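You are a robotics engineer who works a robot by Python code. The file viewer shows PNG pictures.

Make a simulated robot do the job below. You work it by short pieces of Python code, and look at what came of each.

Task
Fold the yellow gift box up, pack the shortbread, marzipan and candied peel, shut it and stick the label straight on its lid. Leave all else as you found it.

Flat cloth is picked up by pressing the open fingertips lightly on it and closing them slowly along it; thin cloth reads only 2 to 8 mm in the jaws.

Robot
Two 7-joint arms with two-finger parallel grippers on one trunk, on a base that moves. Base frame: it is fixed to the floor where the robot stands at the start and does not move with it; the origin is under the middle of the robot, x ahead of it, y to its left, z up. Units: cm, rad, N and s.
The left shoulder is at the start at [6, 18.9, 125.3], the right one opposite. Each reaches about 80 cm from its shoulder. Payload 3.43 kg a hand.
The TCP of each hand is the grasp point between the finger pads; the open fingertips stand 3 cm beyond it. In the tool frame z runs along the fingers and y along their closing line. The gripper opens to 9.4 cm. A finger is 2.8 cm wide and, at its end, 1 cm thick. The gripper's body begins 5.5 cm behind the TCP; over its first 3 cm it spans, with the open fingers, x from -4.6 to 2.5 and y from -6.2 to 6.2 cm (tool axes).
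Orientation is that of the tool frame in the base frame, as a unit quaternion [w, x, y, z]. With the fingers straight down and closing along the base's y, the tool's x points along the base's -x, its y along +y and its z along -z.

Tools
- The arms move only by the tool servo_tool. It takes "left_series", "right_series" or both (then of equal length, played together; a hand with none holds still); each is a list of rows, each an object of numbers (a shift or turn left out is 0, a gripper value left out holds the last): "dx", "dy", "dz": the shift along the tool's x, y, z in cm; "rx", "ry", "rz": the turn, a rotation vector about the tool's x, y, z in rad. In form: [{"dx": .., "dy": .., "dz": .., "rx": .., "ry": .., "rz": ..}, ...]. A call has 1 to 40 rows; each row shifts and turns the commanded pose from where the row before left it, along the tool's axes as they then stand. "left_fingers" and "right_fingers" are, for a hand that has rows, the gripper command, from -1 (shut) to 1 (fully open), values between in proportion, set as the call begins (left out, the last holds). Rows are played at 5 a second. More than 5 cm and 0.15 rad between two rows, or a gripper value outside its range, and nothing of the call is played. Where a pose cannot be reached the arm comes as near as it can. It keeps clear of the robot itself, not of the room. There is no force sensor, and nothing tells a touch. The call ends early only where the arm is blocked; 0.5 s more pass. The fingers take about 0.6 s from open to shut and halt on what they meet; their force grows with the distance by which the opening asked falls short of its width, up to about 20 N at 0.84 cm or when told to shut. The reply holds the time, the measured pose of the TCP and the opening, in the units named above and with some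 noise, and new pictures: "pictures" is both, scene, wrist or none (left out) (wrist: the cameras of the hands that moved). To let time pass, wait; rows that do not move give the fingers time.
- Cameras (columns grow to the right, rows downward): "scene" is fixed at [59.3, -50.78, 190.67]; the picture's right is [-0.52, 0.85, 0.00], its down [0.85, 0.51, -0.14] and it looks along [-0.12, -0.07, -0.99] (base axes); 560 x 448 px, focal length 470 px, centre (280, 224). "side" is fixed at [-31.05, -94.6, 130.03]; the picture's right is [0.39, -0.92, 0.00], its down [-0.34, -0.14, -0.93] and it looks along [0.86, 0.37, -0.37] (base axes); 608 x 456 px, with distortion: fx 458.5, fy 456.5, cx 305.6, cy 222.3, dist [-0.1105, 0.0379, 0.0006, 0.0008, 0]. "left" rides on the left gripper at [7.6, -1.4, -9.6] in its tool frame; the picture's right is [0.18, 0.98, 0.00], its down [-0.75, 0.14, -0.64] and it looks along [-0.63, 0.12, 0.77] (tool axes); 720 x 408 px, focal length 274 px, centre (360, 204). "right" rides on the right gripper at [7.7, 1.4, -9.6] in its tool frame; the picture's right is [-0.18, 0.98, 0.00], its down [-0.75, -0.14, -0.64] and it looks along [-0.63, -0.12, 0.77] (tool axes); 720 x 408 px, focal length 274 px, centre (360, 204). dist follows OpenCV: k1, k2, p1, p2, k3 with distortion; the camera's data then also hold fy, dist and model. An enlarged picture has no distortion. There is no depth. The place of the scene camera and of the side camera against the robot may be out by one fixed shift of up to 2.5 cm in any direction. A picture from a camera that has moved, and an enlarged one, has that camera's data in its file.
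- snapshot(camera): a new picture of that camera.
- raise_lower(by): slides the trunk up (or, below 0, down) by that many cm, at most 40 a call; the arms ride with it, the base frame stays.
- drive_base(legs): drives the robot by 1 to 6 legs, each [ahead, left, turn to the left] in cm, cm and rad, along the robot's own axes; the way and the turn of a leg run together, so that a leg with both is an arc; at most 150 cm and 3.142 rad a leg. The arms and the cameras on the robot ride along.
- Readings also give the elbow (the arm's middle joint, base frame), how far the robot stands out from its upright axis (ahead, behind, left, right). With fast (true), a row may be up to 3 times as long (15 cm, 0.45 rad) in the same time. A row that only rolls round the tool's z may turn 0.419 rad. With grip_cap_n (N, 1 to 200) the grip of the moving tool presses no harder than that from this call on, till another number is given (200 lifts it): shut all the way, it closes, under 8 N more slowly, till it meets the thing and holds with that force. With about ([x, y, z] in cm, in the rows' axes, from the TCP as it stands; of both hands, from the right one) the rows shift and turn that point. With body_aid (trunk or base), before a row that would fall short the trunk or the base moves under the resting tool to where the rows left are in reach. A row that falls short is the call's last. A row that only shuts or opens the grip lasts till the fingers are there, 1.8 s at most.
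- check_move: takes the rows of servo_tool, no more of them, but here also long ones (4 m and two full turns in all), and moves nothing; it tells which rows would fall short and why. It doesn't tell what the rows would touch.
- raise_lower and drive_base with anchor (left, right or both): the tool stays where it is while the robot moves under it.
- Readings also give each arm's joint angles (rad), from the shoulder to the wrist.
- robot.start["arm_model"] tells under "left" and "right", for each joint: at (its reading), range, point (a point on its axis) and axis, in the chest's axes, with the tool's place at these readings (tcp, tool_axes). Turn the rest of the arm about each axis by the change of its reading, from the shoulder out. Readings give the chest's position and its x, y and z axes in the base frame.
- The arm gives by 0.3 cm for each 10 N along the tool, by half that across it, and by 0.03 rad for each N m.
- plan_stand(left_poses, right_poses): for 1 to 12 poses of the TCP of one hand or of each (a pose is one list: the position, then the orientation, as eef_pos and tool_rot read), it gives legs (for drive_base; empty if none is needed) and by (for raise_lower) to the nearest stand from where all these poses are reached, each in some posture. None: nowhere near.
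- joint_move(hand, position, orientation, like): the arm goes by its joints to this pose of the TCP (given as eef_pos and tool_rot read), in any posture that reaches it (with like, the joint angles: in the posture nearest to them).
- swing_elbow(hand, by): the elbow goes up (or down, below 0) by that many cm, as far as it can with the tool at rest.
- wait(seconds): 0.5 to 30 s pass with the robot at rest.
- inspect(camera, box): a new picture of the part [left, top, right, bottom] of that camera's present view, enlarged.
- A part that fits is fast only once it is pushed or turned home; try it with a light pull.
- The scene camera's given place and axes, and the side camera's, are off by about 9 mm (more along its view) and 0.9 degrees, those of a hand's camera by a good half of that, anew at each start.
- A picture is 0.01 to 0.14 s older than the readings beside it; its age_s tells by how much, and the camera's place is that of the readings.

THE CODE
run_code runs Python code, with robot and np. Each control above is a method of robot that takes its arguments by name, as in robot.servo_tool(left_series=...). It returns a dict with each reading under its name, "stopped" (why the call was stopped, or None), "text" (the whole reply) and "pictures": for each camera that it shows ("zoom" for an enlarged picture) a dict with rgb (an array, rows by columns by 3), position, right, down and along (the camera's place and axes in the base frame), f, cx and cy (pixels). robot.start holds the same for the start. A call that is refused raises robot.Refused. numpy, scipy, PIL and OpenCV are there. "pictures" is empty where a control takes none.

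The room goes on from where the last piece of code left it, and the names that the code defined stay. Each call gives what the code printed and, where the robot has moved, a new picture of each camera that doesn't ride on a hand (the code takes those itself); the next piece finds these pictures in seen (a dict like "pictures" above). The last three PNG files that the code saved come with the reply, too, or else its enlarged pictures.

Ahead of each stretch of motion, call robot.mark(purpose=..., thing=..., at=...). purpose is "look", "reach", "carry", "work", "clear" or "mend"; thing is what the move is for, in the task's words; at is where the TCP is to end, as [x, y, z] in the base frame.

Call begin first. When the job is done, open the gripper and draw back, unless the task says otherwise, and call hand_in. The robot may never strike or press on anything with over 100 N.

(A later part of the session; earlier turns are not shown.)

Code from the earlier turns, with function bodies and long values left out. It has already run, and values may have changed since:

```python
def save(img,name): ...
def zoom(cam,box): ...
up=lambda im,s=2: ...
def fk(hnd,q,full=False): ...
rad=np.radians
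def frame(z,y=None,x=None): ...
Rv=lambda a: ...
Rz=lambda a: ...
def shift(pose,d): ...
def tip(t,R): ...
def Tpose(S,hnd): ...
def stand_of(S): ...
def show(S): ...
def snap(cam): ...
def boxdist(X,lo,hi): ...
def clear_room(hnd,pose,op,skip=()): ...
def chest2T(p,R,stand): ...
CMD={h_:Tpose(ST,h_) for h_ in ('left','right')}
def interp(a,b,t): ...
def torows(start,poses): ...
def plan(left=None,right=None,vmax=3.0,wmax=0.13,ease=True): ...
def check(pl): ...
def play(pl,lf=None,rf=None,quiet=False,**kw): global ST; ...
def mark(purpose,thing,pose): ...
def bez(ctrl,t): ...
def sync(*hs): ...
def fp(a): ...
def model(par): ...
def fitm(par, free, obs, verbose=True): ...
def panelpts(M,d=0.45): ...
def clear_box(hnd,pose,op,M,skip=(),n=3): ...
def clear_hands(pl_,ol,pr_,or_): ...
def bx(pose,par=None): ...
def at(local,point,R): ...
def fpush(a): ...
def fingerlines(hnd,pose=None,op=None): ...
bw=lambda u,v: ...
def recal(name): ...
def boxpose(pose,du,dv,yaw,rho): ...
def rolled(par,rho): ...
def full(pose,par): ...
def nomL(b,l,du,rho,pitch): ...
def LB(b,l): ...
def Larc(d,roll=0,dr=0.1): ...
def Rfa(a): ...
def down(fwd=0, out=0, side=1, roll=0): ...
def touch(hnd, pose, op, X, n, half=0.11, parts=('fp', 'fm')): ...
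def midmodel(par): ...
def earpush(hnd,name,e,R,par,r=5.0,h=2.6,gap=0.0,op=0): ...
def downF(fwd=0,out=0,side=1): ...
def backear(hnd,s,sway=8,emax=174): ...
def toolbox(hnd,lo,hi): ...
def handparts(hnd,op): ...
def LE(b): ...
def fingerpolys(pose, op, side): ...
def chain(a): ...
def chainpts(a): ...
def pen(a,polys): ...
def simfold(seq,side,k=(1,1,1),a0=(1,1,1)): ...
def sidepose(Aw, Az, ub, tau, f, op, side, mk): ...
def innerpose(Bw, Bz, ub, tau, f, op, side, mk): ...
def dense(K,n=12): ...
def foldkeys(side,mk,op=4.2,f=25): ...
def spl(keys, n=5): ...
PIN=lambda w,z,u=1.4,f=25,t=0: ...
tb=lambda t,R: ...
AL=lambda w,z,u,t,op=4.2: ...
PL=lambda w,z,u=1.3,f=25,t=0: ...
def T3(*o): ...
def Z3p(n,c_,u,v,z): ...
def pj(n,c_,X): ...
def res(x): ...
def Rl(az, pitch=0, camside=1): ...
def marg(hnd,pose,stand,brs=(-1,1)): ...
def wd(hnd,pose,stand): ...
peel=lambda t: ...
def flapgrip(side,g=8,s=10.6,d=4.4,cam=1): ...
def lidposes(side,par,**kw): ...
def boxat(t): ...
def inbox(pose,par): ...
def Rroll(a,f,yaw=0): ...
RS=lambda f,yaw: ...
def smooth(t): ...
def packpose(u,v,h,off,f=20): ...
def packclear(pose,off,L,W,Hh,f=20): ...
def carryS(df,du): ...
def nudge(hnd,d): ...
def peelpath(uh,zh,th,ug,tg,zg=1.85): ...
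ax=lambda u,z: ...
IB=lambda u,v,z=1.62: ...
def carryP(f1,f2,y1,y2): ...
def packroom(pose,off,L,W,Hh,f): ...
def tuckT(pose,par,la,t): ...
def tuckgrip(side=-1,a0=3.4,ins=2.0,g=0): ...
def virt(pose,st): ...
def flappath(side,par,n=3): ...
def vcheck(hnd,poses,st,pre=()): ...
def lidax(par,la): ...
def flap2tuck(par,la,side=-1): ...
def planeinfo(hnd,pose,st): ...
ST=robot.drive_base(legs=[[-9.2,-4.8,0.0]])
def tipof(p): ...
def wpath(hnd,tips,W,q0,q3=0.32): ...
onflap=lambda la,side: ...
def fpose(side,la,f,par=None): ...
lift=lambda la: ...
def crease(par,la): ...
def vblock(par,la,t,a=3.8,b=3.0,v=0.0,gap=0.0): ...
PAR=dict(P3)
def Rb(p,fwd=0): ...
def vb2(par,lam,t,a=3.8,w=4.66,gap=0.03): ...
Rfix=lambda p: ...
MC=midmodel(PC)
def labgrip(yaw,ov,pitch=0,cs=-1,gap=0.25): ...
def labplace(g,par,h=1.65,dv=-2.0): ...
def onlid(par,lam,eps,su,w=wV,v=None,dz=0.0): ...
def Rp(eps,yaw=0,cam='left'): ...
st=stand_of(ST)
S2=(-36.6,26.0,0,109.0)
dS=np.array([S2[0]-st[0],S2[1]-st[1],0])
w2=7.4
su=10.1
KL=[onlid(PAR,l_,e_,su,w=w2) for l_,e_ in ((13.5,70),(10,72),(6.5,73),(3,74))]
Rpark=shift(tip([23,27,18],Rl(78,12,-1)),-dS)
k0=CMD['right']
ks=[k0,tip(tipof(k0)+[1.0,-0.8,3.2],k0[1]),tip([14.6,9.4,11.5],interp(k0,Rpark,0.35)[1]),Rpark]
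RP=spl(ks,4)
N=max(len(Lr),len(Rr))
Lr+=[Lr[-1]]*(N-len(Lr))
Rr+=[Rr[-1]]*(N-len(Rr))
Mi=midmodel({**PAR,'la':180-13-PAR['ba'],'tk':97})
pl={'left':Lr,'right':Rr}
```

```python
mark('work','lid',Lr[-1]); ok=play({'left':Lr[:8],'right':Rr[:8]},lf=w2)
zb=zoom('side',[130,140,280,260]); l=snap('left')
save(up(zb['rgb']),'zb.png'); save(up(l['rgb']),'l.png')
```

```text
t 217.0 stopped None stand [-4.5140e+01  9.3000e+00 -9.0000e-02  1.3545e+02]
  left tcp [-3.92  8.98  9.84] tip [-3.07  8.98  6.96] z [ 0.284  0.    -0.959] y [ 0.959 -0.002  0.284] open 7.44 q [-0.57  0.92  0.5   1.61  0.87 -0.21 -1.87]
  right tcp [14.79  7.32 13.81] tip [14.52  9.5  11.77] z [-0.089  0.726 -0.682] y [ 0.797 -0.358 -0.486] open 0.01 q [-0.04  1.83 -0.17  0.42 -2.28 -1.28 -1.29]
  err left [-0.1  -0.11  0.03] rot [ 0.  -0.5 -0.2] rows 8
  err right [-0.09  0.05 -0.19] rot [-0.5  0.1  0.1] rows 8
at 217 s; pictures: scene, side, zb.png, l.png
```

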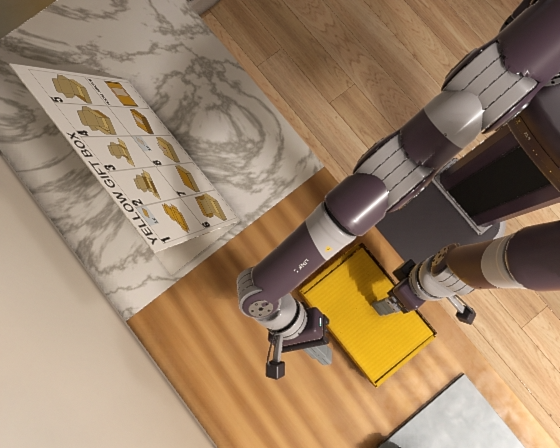

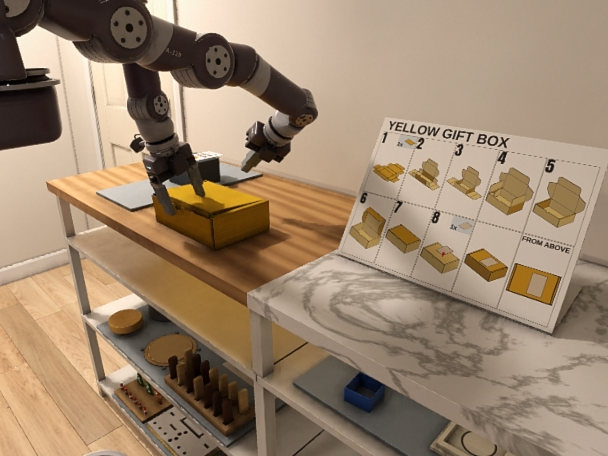

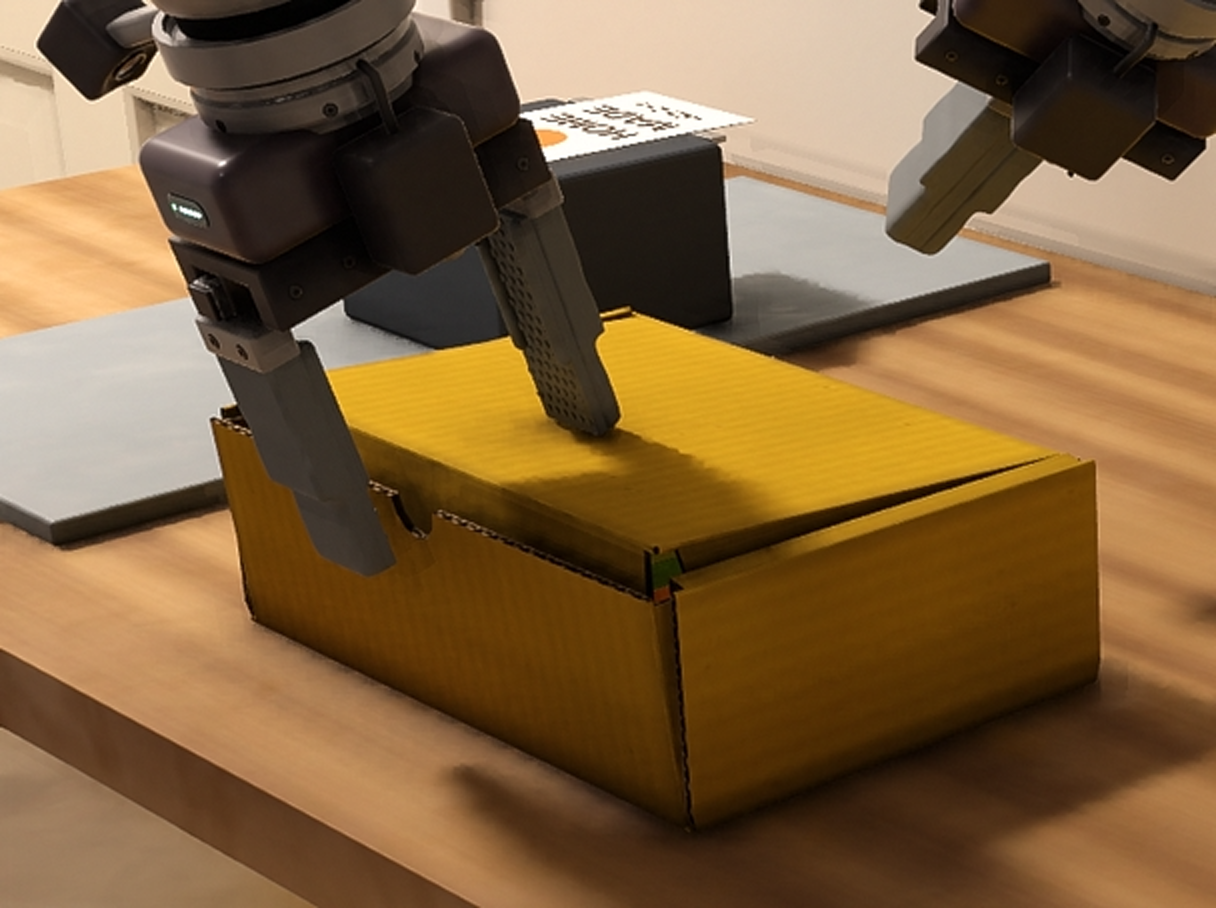

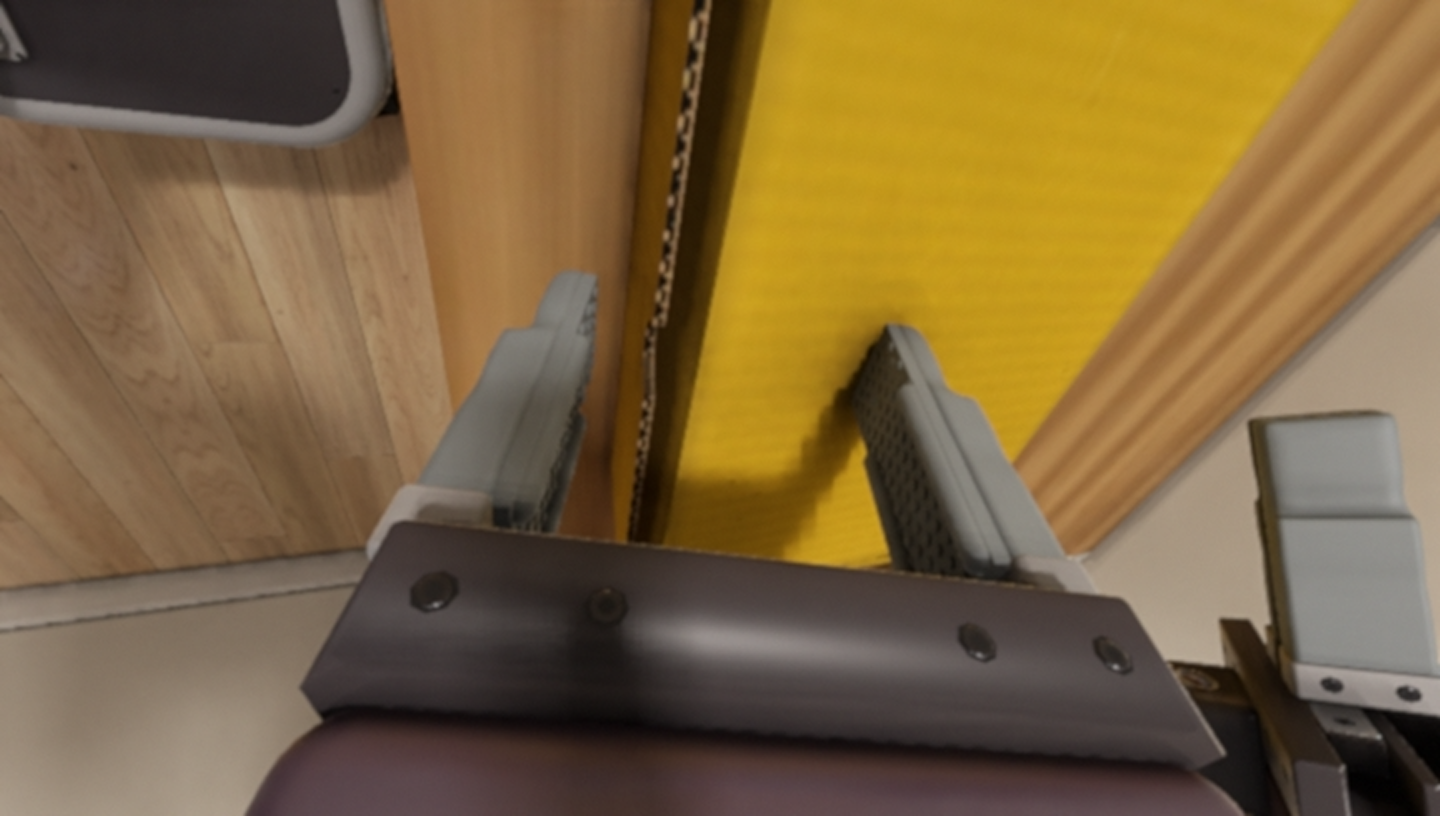

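```python
a=CMD['left']; P_=[onlid(PAR,l_,74,su,w=w2) for l_ in (1.2,-0.7,-2.0,-2.0)]
Lpark=shift(tip([8,31,13.5],Rp(50,5,'under')),-dS); b=P_[-1]
ks=[b,shift(b,[-0.1,0,3.2]),tip(tipof(b)+[0.6,1.5,5.8],interp(b,Lpark,0.3)[1]),Lpark]
old=CMD['left']; CMD['left']=b; up_l=plan(left=spl(ks,4),vmax=1.6,wmax=0.145)['left']; CMD['left']=old
Lr=P_+up_l; R2=Rr[8:]; R2=R2+[R2[-1]]*(len(Lr)-len(R2)); print(len(Lr))
print([clear_box('left',p,w2,MC,n=1)[0][0] for p in Lr]); print([clear_hands(p,w2,q,2.0)[0] for p,q in zip(Lr,R2)])
pl={'left':Lr,'right':R2}; r=check(pl)
if r['text'].startswith('every'):
    mark('work','lid',b); ok=play({'left':Lr[:4],'right':R2[:4]},rf=2.0)
    zb=zoom('side',[130,140,280,260]); save(up(zb['rgb']),'zb0.png')
    if ok:
        mark('clear','lid',Lpark); ok=play({'left':Lr[4:],'right':R2[4:]})
    za=zoom('scene',[280,215,480,415]); zb=zoom('side',[130,140,280,260]); l=snap('left')
    save(up(zb['rgb']),'zb.png'); save(up(za['rgb']),'za.png')
```

```text
19
[0.4, 0.2, 0.1, 0.1, 0.6, 1.6, 2.1, 2.6, 3.0, 3.2, 3.3, 3.3, 3.5, 3.7, 4.0, 4.4, 4.7, 5.1, 5.3]
[11.3, 11.7, 12.1, 12.3, 11.7, 11.1, 10.7, 10.5, 10.9, 11.2, 11.4, 11.7, 12.1, 12.7, 12.6, 12.0, 11.5, 11.1, 11.0]
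check: every row is in reach
t 218.5 stopped None stand [-4.5240e+01  9.2600e+00 -9.0000e-02  1.3514e+02]
  left tcp [-3.73  8.92  8.95] tip [-2.88  8.92  6.07] z [ 0.284 -0.    -0.959] y [ 0.959 -0.003  0.284] open 7.39 q [-0.57  0.92  0.51  1.6   0.86 -0.21 -1.86]
  right tcp [14.73  7.14 16.06] tip [14.67  9.82 14.73] z [-0.02   0.895 -0.445] y [ 0.425 -0.395 -0.814] open 2.0 q [ 0.03  1.72 -0.04  0.55 -1.97 -1.33 -1.06]
  err left [ 0.11 -0.17  0.02] rot [ 0.  -0.5 -0.3] rows 4
  err right [-0.01  0.02 -0.05] rot [-0.3  0.4  0.3] rows 4
t 222.0 stopped None stand [-4.5260e+01  9.2800e+00 -9.0000e-02  1.3514e+02]
  left tcp [-2.46 14.13 15.96] tip [-0.55 14.29 13.66] z [ 0.638  0.055 -0.768] y [-0.085  0.996  0.   ] open 7.39 q [-0.57  0.3   1.32  1.36  0.79 -0.58 -0.17]
  right tcp [13.77  7.49 18.51] tip [14.36 10.36 17.88] z [ 0.199  0.957 -0.211] y [-0.042 -0.207 -0.977] open 2.0 q [ 0.05  1.48  0.17  0.91 -1.56 -1.31 -0.98]
  err left [0.07 0.05 0.16] rot [-0.   0.2 -0.1] rows 15
  err right [-0.01  0.11 -0.11] rot [-0.2  0.   0.2] rows 15
at 222 s; pictures: scene, side, zb0.png, zb.png, za.png
```

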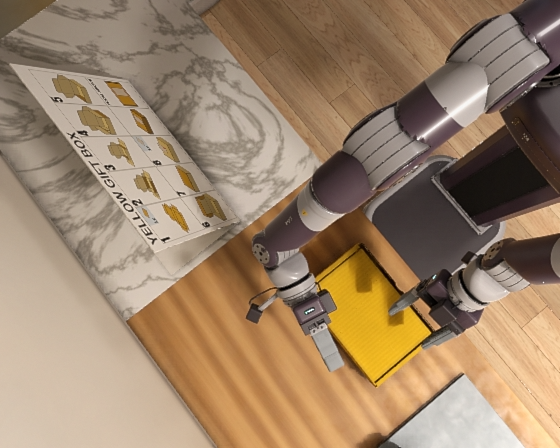

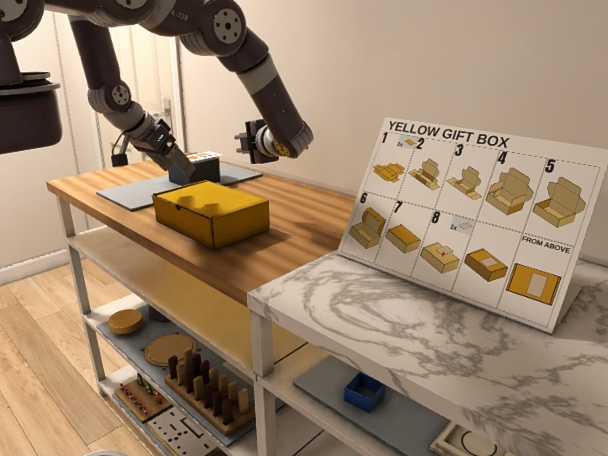

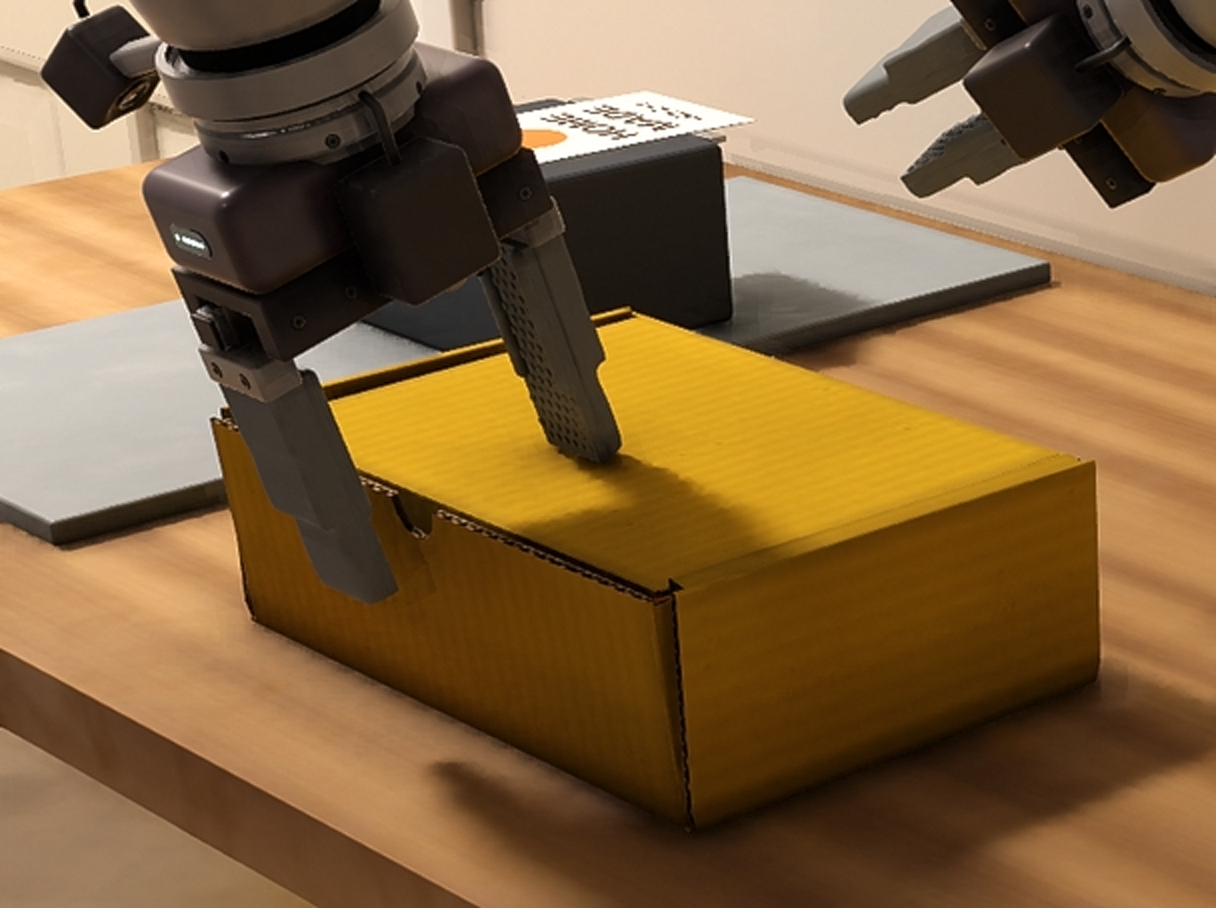

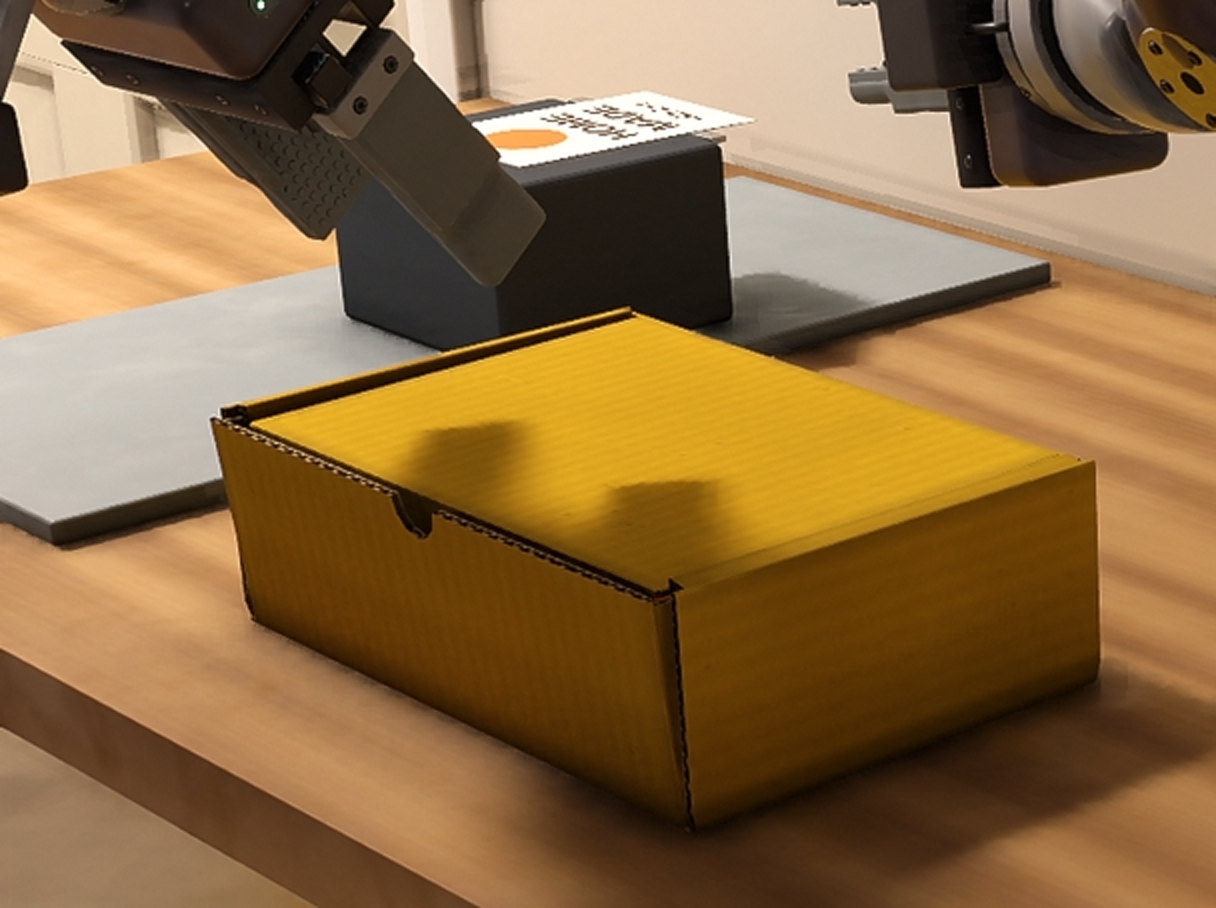

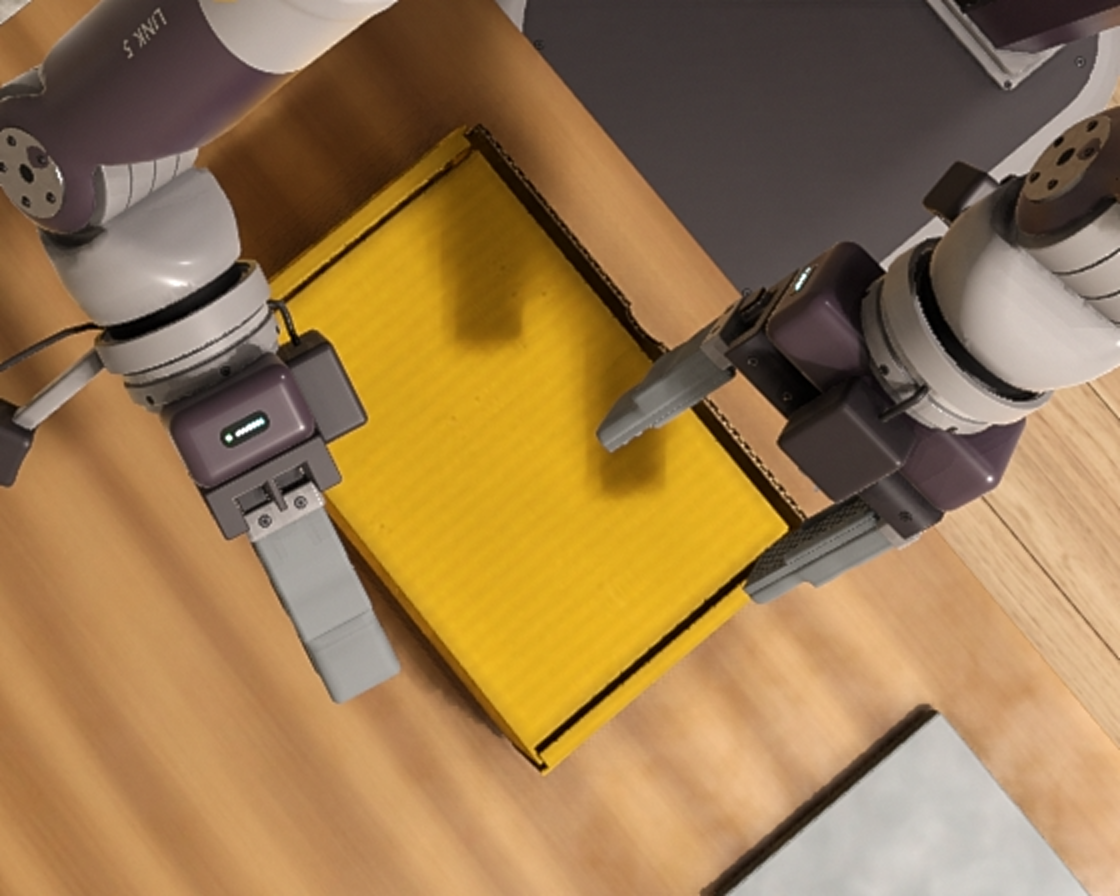

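```python
st=stand_of(ST); leg=[float(-36.7-st[0]),float(26.0-st[1]),0.0]; print(leg)
mark('reach','label',shift(CMD['right'],[leg[0],leg[1],0]))
ST=robot.drive_base(legs=[leg]); show(ST); sync()
r=snap('right'); l=snap('left'); save(np.vstack([up(l['rgb']),up(r['rgb'])]),'lr.png')
```

```text
[8.556085575054716, 16.72022495341069, 0.0]
t 224.0 stopped None stand [-3.655e+01  2.651e+01 -1.000e-02  1.350e+02]
  left tcp [ 6.25 31.39 15.84] tip [ 8.17 31.55 13.54] z [ 0.638  0.055 -0.768] y [-0.085  0.996  0.   ] open 7.39 q [-0.56  0.3   1.32  1.36  0.79 -0.58 -0.18]
  right tcp [22.41 24.74 18.45] tip [23.   27.61 17.79] z [ 0.196  0.956 -0.22 ] y [-0.044 -0.216 -0.975] open 2.0 q [ 0.05  1.48  0.17  0.92 -1.57 -1.31 -0.97]
at 224 s; pictures: scene, side, lr.png
```

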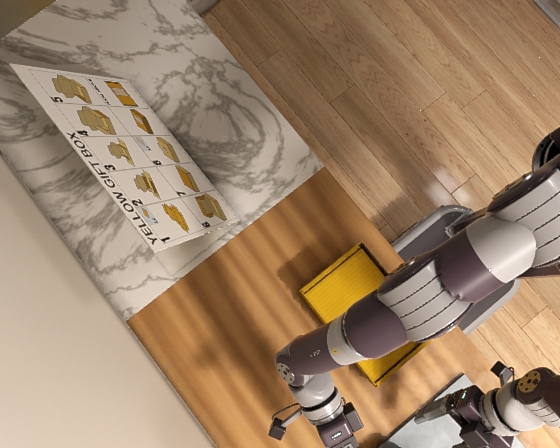

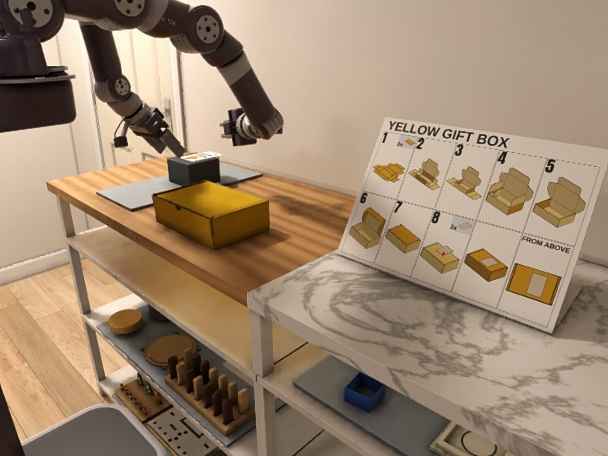

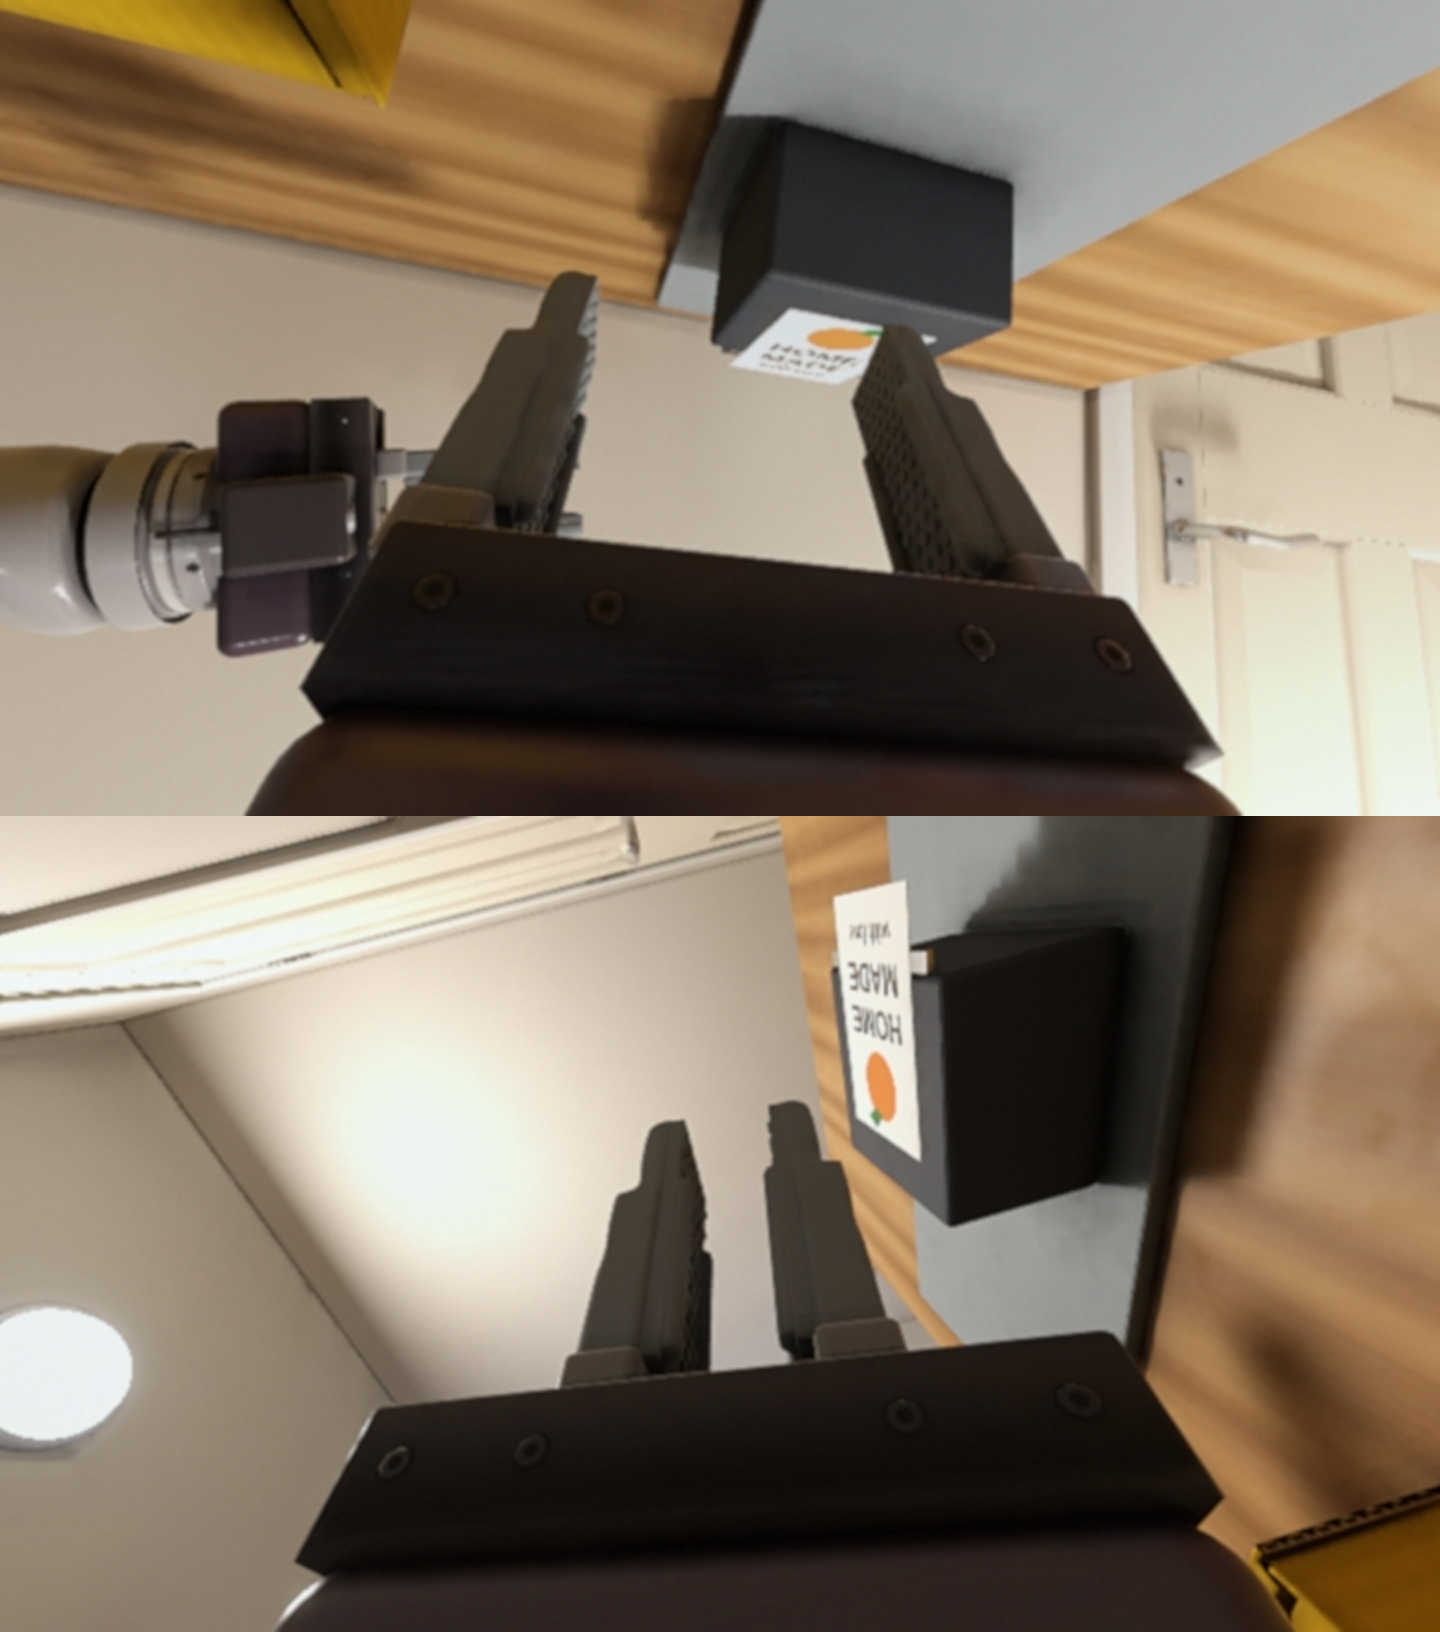

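```python
r1=r; l1=l
zr=zoom('right',[380,0,600,220]); zs=zoom('side',[165,140,235,190])
mark('reach','label',CMD['right'])
ST=robot.raise_lower(by=-25.5,anchor='both'); show(ST)
print([(Tpose(ST,h_)[0]-CMD[h_][0]).round(2) for h_ in ('left','right')])
save(up(zr['rgb']),'zr.png'); save(up(zs['rgb']),'zs.png')
```

```text
t 226.3 stopped None stand [-3.6710e+01  2.6300e+01 -2.0000e-02  1.3412e+02]
  left tcp [ 6.07 31.16 15.98] tip [ 7.98 31.33 13.68] z [ 0.638  0.056 -0.768] y [-0.084  0.996  0.003] open 7.39 q [-0.57  0.25  1.34  1.36  0.82 -0.56 -0.21]
  right tcp [22.34 24.65 18.6 ] tip [22.93 27.52 17.95] z [ 0.196  0.956 -0.218] y [-0.045 -0.213 -0.976] open 2.0 q [ 0.05  1.47  0.13  0.97 -1.56 -1.31 -0.98]
[array([-0.19, -0.22,  0.14]), array([-0.07, -0.09,  0.15])]
at 226 s; pictures: scene, side, zr.png, zs.png
```

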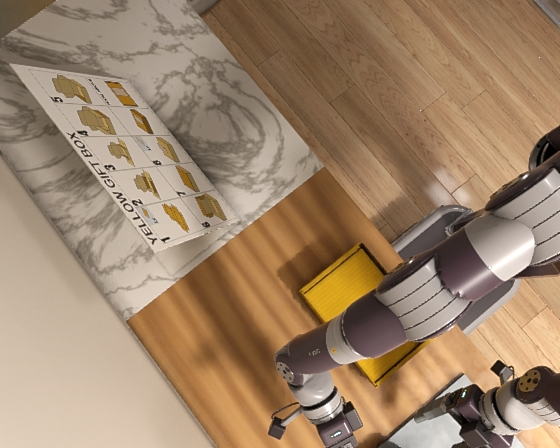

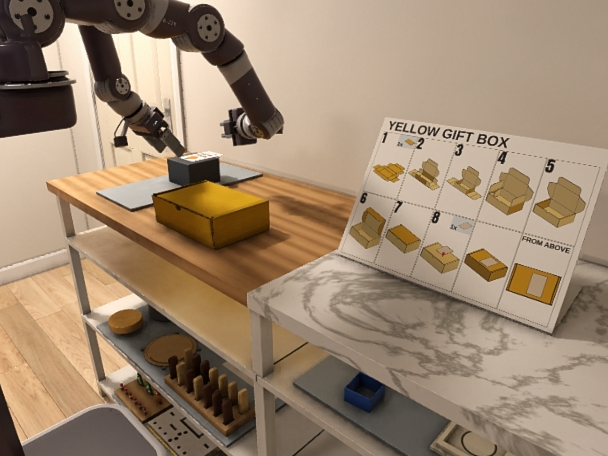

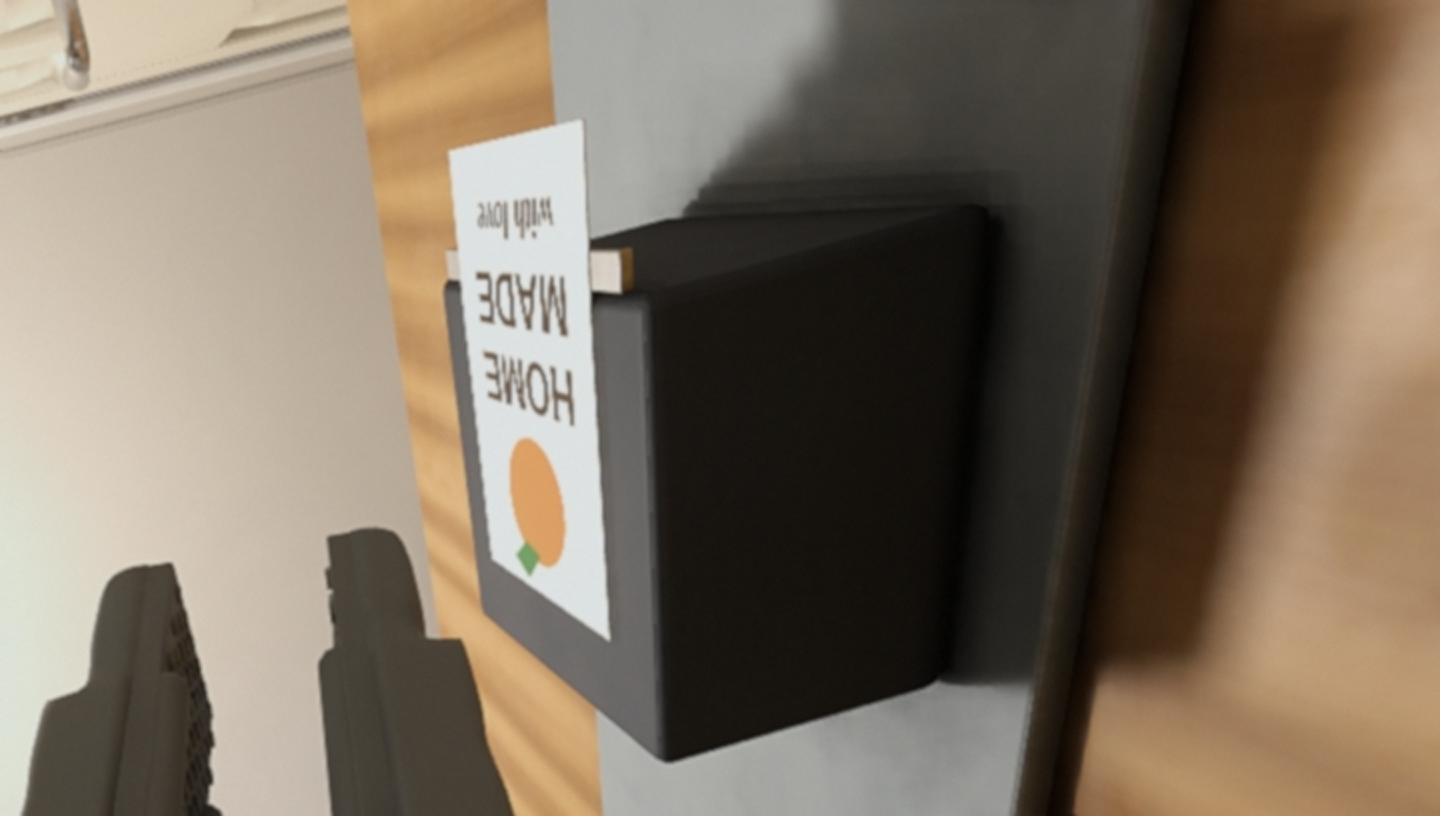

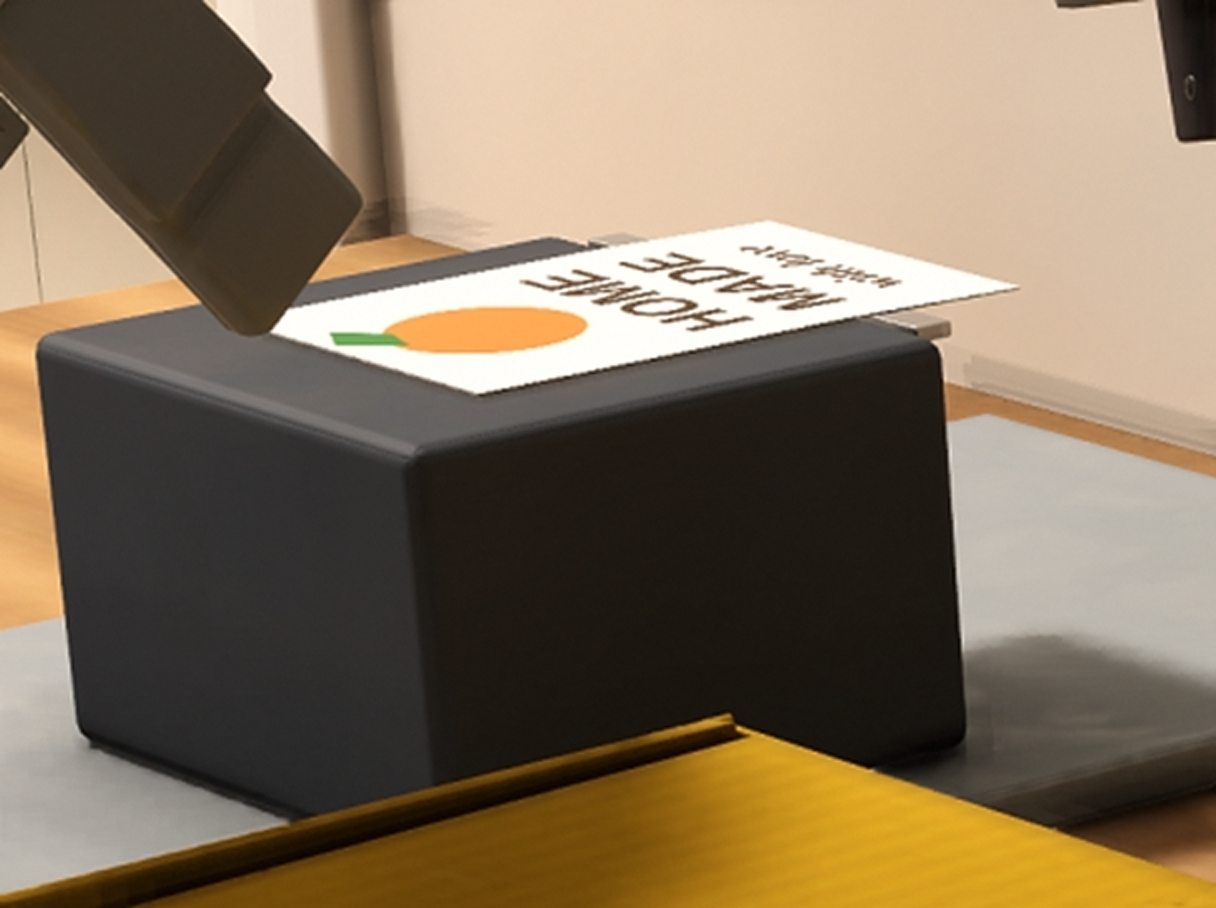

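```python
print(ST['text'])
print('far right',T3(('right',zr,583,119),('side',zs,1019,286),('left',l1,731,366)))
print('far left',T3(('right',zr,450,151),('side',zs,767,221),('left',l1,835,385)))
print('near right',T3(('right',zr,610,640),('side',zs,476,394),('left',l1,789,308)))
print('near left',T3(('right',zr,492,561),('side',zs,270,334),('left',l1,936,338)))
print('plate',T3(('right',zr,622,249),('side',zs,950,323)), T3(('right',zr,633,248),('side',zs,950,334)))
```

```text
clock: 226.3
left_eef_pos: [61.85, -14.09, 104.02]
left_tool_rot: [0.338, 0.12, 0.933, -0.042]
left_opening: 7.39
left_joint angles: [-0.567, 0.253, 1.34, 1.363, 0.822, -0.56, -0.211]
left_elbow: [43.84, -4.0, 145.48]
right_eef_pos: [75.03, -25.64, 106.64]
right_tool_rot: [-0.603, 0.752, -0.209, 0.167]
right_opening: 2.0
right_joint angles: [0.051, 1.466, 0.129, 0.972, -1.564, -1.306, -0.981]
right_elbow: [48.33, -36.34, 132.16]
right hand out of reach, approached as far as the arm can: row 1
trunk travel left (down, up): [-91.5, 7.5]
robot x, y, heading: [19.48, -4.15, -0.343]
stands out: [67.3, 26.4, 27.9, 26.3]
chest position: [19.89, -4.46, 134.12]
chest axes: [[0.943, -0.3327, -0.0021], [0.3327, 0.943, 0.0005], [0.0018, -0.0011, 1.0]]
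far right (array([28.27, 35.73,  8.45]), array([0.12, 0.14, 0.22]))
far left (array([28.25, 43.11,  8.49]), array([0.11, 0.12, 0.23]))
near right (array([16.93, 35.71,  8.55]), array([0.04, 0.1 , 0.13]))
near left (array([17.14, 43.01,  8.51]), array([0.2 , 0.47, 0.34]))
plate (array([25.84, 34.44,  8.33]), array([0.03, 0.03])) (array([25.8 , 34.41,  8.13]), array([0.01, 0.01]))
at 226 s; pictures: none, as the robot has not moved
```

```python
sync()
for h_ in ('left','right'):
    print(h_,robot.check_move(**{h_+'_series':torows(CMD[h_],[shift(CMD[h_],[0,0,z_]) for z_ in np.arange(1,25.1,1.0)])})['text'][:400])
    print(h_,robot.check_move(**{h_+'_series':torows(CMD[h_],[shift(CMD[h_],[0,0,25])])})['text'][:400])
print(robot.raise_lower.__doc__)
```

```text
left every row is in reach
left every row is in reach
right every row is in reach
right every row is in reach
None
at 226 s; pictures: scene, side
```

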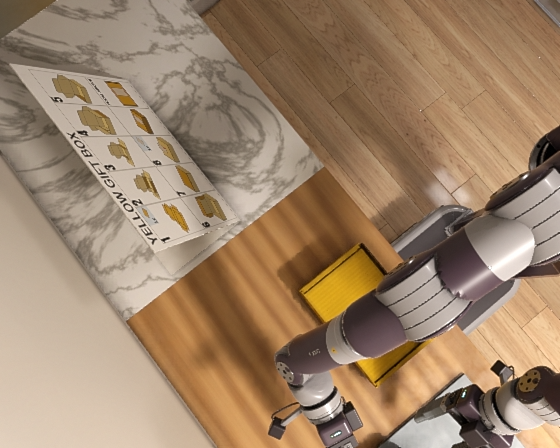

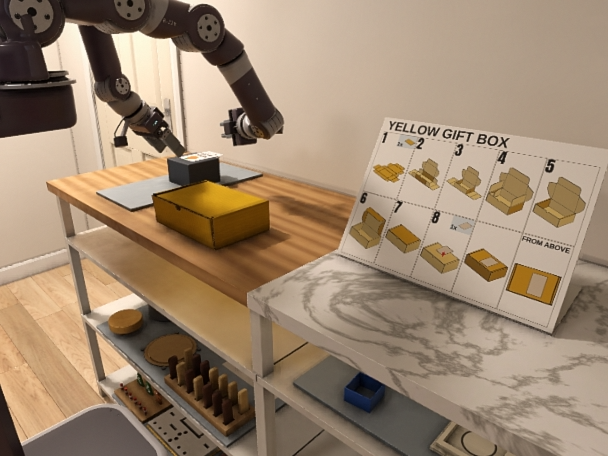

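```python
mark('reach','label',CMD['right'])
ST=robot.raise_lower(by=-24.6,anchor='both'); show(ST)
print([(Tpose(ST,h_)[0]-CMD[h_][0]).round(2) for h_ in ('left','right')]); print([x for x in ST['text'].split('\n') if 'reach' in x or 'short' in x or 'trunk' in x])
```

```text
t 228.4 stopped None stand [-3.6660e+01  2.6330e+01 -2.0000e-02  1.3358e+02]
  left tcp [ 6.22 31.31 16.13] tip [ 8.13 31.48 13.83] z [ 0.638  0.056 -0.768] y [-0.086  0.996  0.002] open 7.39 q [-0.56  0.21  1.36  1.36  0.85 -0.54 -0.25]
  right tcp [22.41 24.65 18.71] tip [23.   27.51 18.06] z [ 0.196  0.956 -0.218] y [-0.045 -0.213 -0.976] open 2.0 q [ 0.05  1.45  0.1   1.02 -1.56 -1.31 -0.99]
[array([0.15, 0.15, 0.15]), array([ 0.08, -0.01,  0.11])]
['right hand out of reach, approached as far as the arm can: row 1', 'trunk travel left (down, up): [-90.8, 8.2]']
at 228 s; pictures: scene, side
```

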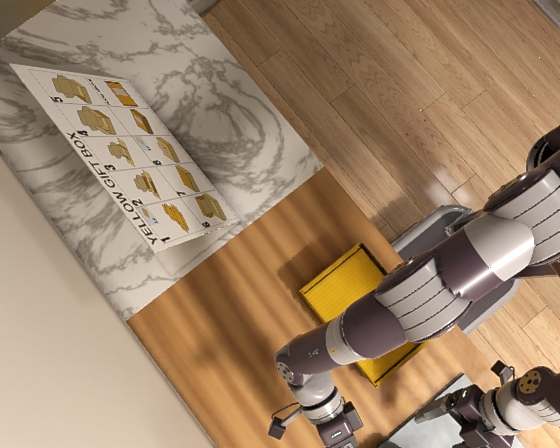

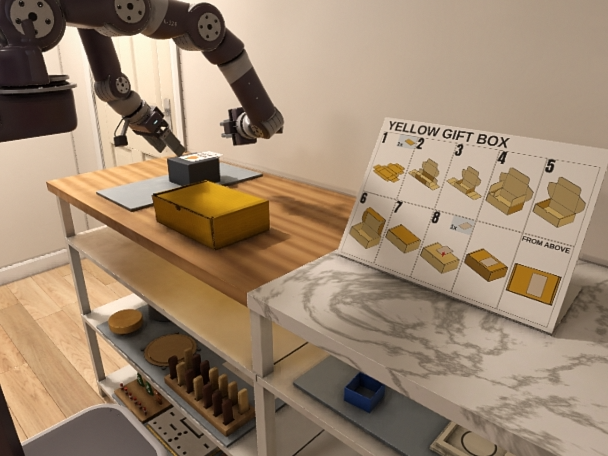

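```python
sync(); st=stand_of(ST); CZ=109.5; dz=st[3]-CZ
G=labgrip(9,2.0); G=shift(G,[-0.15,-0.05,0.03]); preR=shift(G,-6.5*G[1][:,2]+[0.2,0,1.0]); preL=tip([8,31.5,11],Rp(50,5,'under'))
print(tipof(G),tipof(preR))
n=8; LL=[interp(CMD['left'],shift(preL,[0,0,dz]),s_) for s_ in np.arange(1,n+1)/n]; RR=[interp(CMD['right'],shift(preR,[0,0,dz]),s_) for s_ in np.arange(1,n+1)/n]
pl=plan(left=LL,right=RR,vmax=3.6); r=check(pl); print(len(pl['left']))
ins=[shift(p,[0,0,dz]) for p in (shift(G,-3*G[1][:,2]),G)]
print(robot.check_move(right_series=torows(CMD['right'],pl['right']+ins))['text'][:300])
def armclear(hnd,pose,stand,q=None):
    q=marg(hnd,pose,stand,(-1,))[1] if q is None else q
    p,R,P,A=fk(hnd,q,True); J=np.array([chest2T(x,np.eye(3),stand)[0] for x in P]); w=pose[0]-20.5*pose[1][:,2]
    seg=np.vstack([J[2]+(J[3]-J[2])*np.linspace(0,1,10)[:,None],J[3]+(w-J[3])*np.linspace(0,1,25)[:,None]])
    return J[3].round(1),round(float(boxdist(seg,[-5.2,-3.6,0],[10.9,20.4,7.45])),1),q.round(2)
for p in (preR,G): print(armclear('right',p,(st[0],st[1],0,CZ)),wd('right',p,(st[0],st[1],0,CZ)))
```

```text
[28.16065004 37.76        8.46      ] [27.34382602 31.34002579  9.46      ]
check: every row is in reach
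8
every row is in reach
(array([-0.5,  8.1, 22.2]), 7.7, array([-0.01,  1.21,  0.46,  0.51, -1.47, -1.43, -0.62])) 55.74237935137545
(array([-0. , 11.6, 20.2]), 6.8, array([-0.13,  1.36,  0.3 ,  0.48, -1.41, -1.33, -0.59])) 57.20191533233216
at 228 s; pictures: scene, side
```

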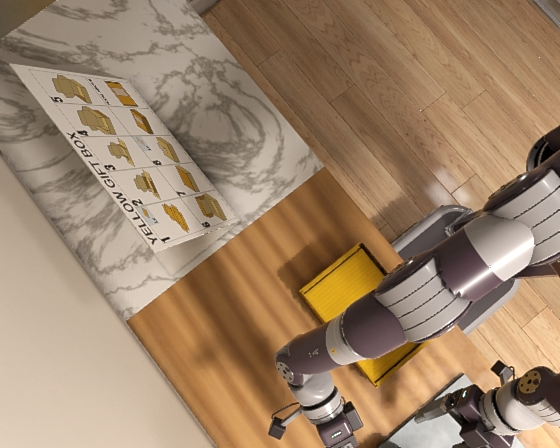

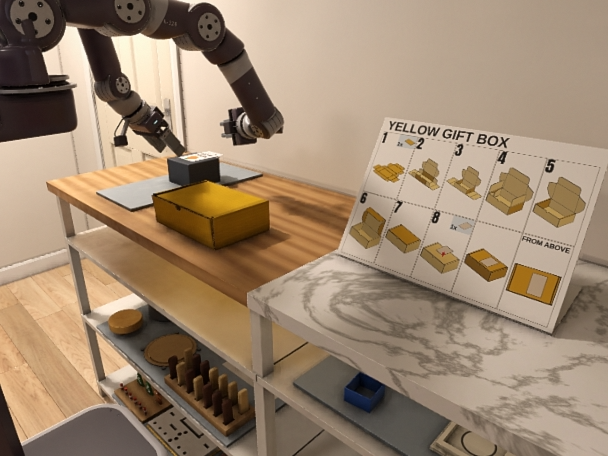

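```python
mark('reach','label',preR)
ok=play(pl,lf=3.6,rf=2.2)
st=stand_of(ST); dz=st[3]-CZ; Rn=shift(Tpose(ST,'right'),[0,0,-dz]); print(dz,tipof(Rn),armclear('right',Rn,(st[0],st[1],st[2],CZ),np.array(ST['right_joint angles'])),clear_room('right',Rn,2.2),clear_room('left',shift(Tpose(ST,'left'),[0,0,-dz]),3.6))
dz=float(tipof(CMD['right'])[2]-tipof(preR)[2])
if ok and armclear('right',shift(CMD['right'],[0,0,-dz]),(st[0],st[1],st[2],st[3]-dz),np.array(ST['right_joint angles']))[1]>6.5:
    ST=robot.raise_lower(by=-dz); show(ST)
    for h_ in CMD: CMD[h_]=shift(CMD[h_],[0,0,-dz]); print((Tpose(ST,h_)[0]-CMD[h_][0]).round(2))
    r=snap('right'); l=snap('left'); zr=zoom('right',[260,0,480,200]); zs=zoom('side',[130,110,330,260])
    save(np.vstack([up(l['rgb']),up(r['rgb'])]),'lr.png'); save(up(zr['rgb']),'zr.png'); save(up(zs['rgb']),'zs.png')
```

```text
t 230.5 stopped None stand [-3.6650e+01  2.6350e+01 -2.0000e-02  1.3357e+02]
  left tcp [ 6.03 31.24 37.46] tip [ 7.94 31.4  35.15] z [ 0.636  0.055 -0.769] y [-0.084  0.996  0.003] open 3.56 q [-0.57 -0.02  0.51  2.07  1.57 -0.4  -1.04]
  right tcp [26.93 28.47 33.52] tip [27.39 31.44 33.51] z [ 0.154  0.988 -0.002] y [-0.004 -0.002 -1.   ] open 2.19 q [-0.01  1.36 -0.    0.93 -1.46 -1.44 -0.72]
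  err left [-0.05 -0.1   0.08] rot [ 0.1  0.3 -0.2] rows 8
  err right [ 0.05  0.1  -0.02] rot [-0.1  0.2  0.2] rows 8
24.069999999999993 [27.38880949 31.43887977  9.44277722] (array([ 1. ,  8.1, 24.8]), 8.9, array([-0.01,  1.36, -0.  ,  0.93, -1.46, -1.44, -0.72])) (2.24, 'fp', 'disp') (6.55, 'fp', 'disp')
t 233.9 stopped None stand [-3.6720e+01  2.6410e+01 -2.0000e-02  1.0976e+02]
  left tcp [ 5.94 31.33 13.35] tip [ 7.86 31.48 11.05] z [ 0.641  0.049 -0.766] y [-0.081  0.997 -0.004] open 3.56 q [-0.57 -0.06  0.57  2.04  1.57 -0.4  -1.04]
  right tcp [26.78 28.52  9.49] tip [27.25 31.48  9.48] z [ 0.154  0.988 -0.002] y [-0.001 -0.002 -1.   ] open 2.19 q [-0.01  1.37 -0.02  0.94 -1.46 -1.44 -0.73]
[-0.14 -0.    0.05]
[-0.09  0.14  0.03]
at 234 s; pictures: scene, side, lr.png, zr.png, zs.png
```

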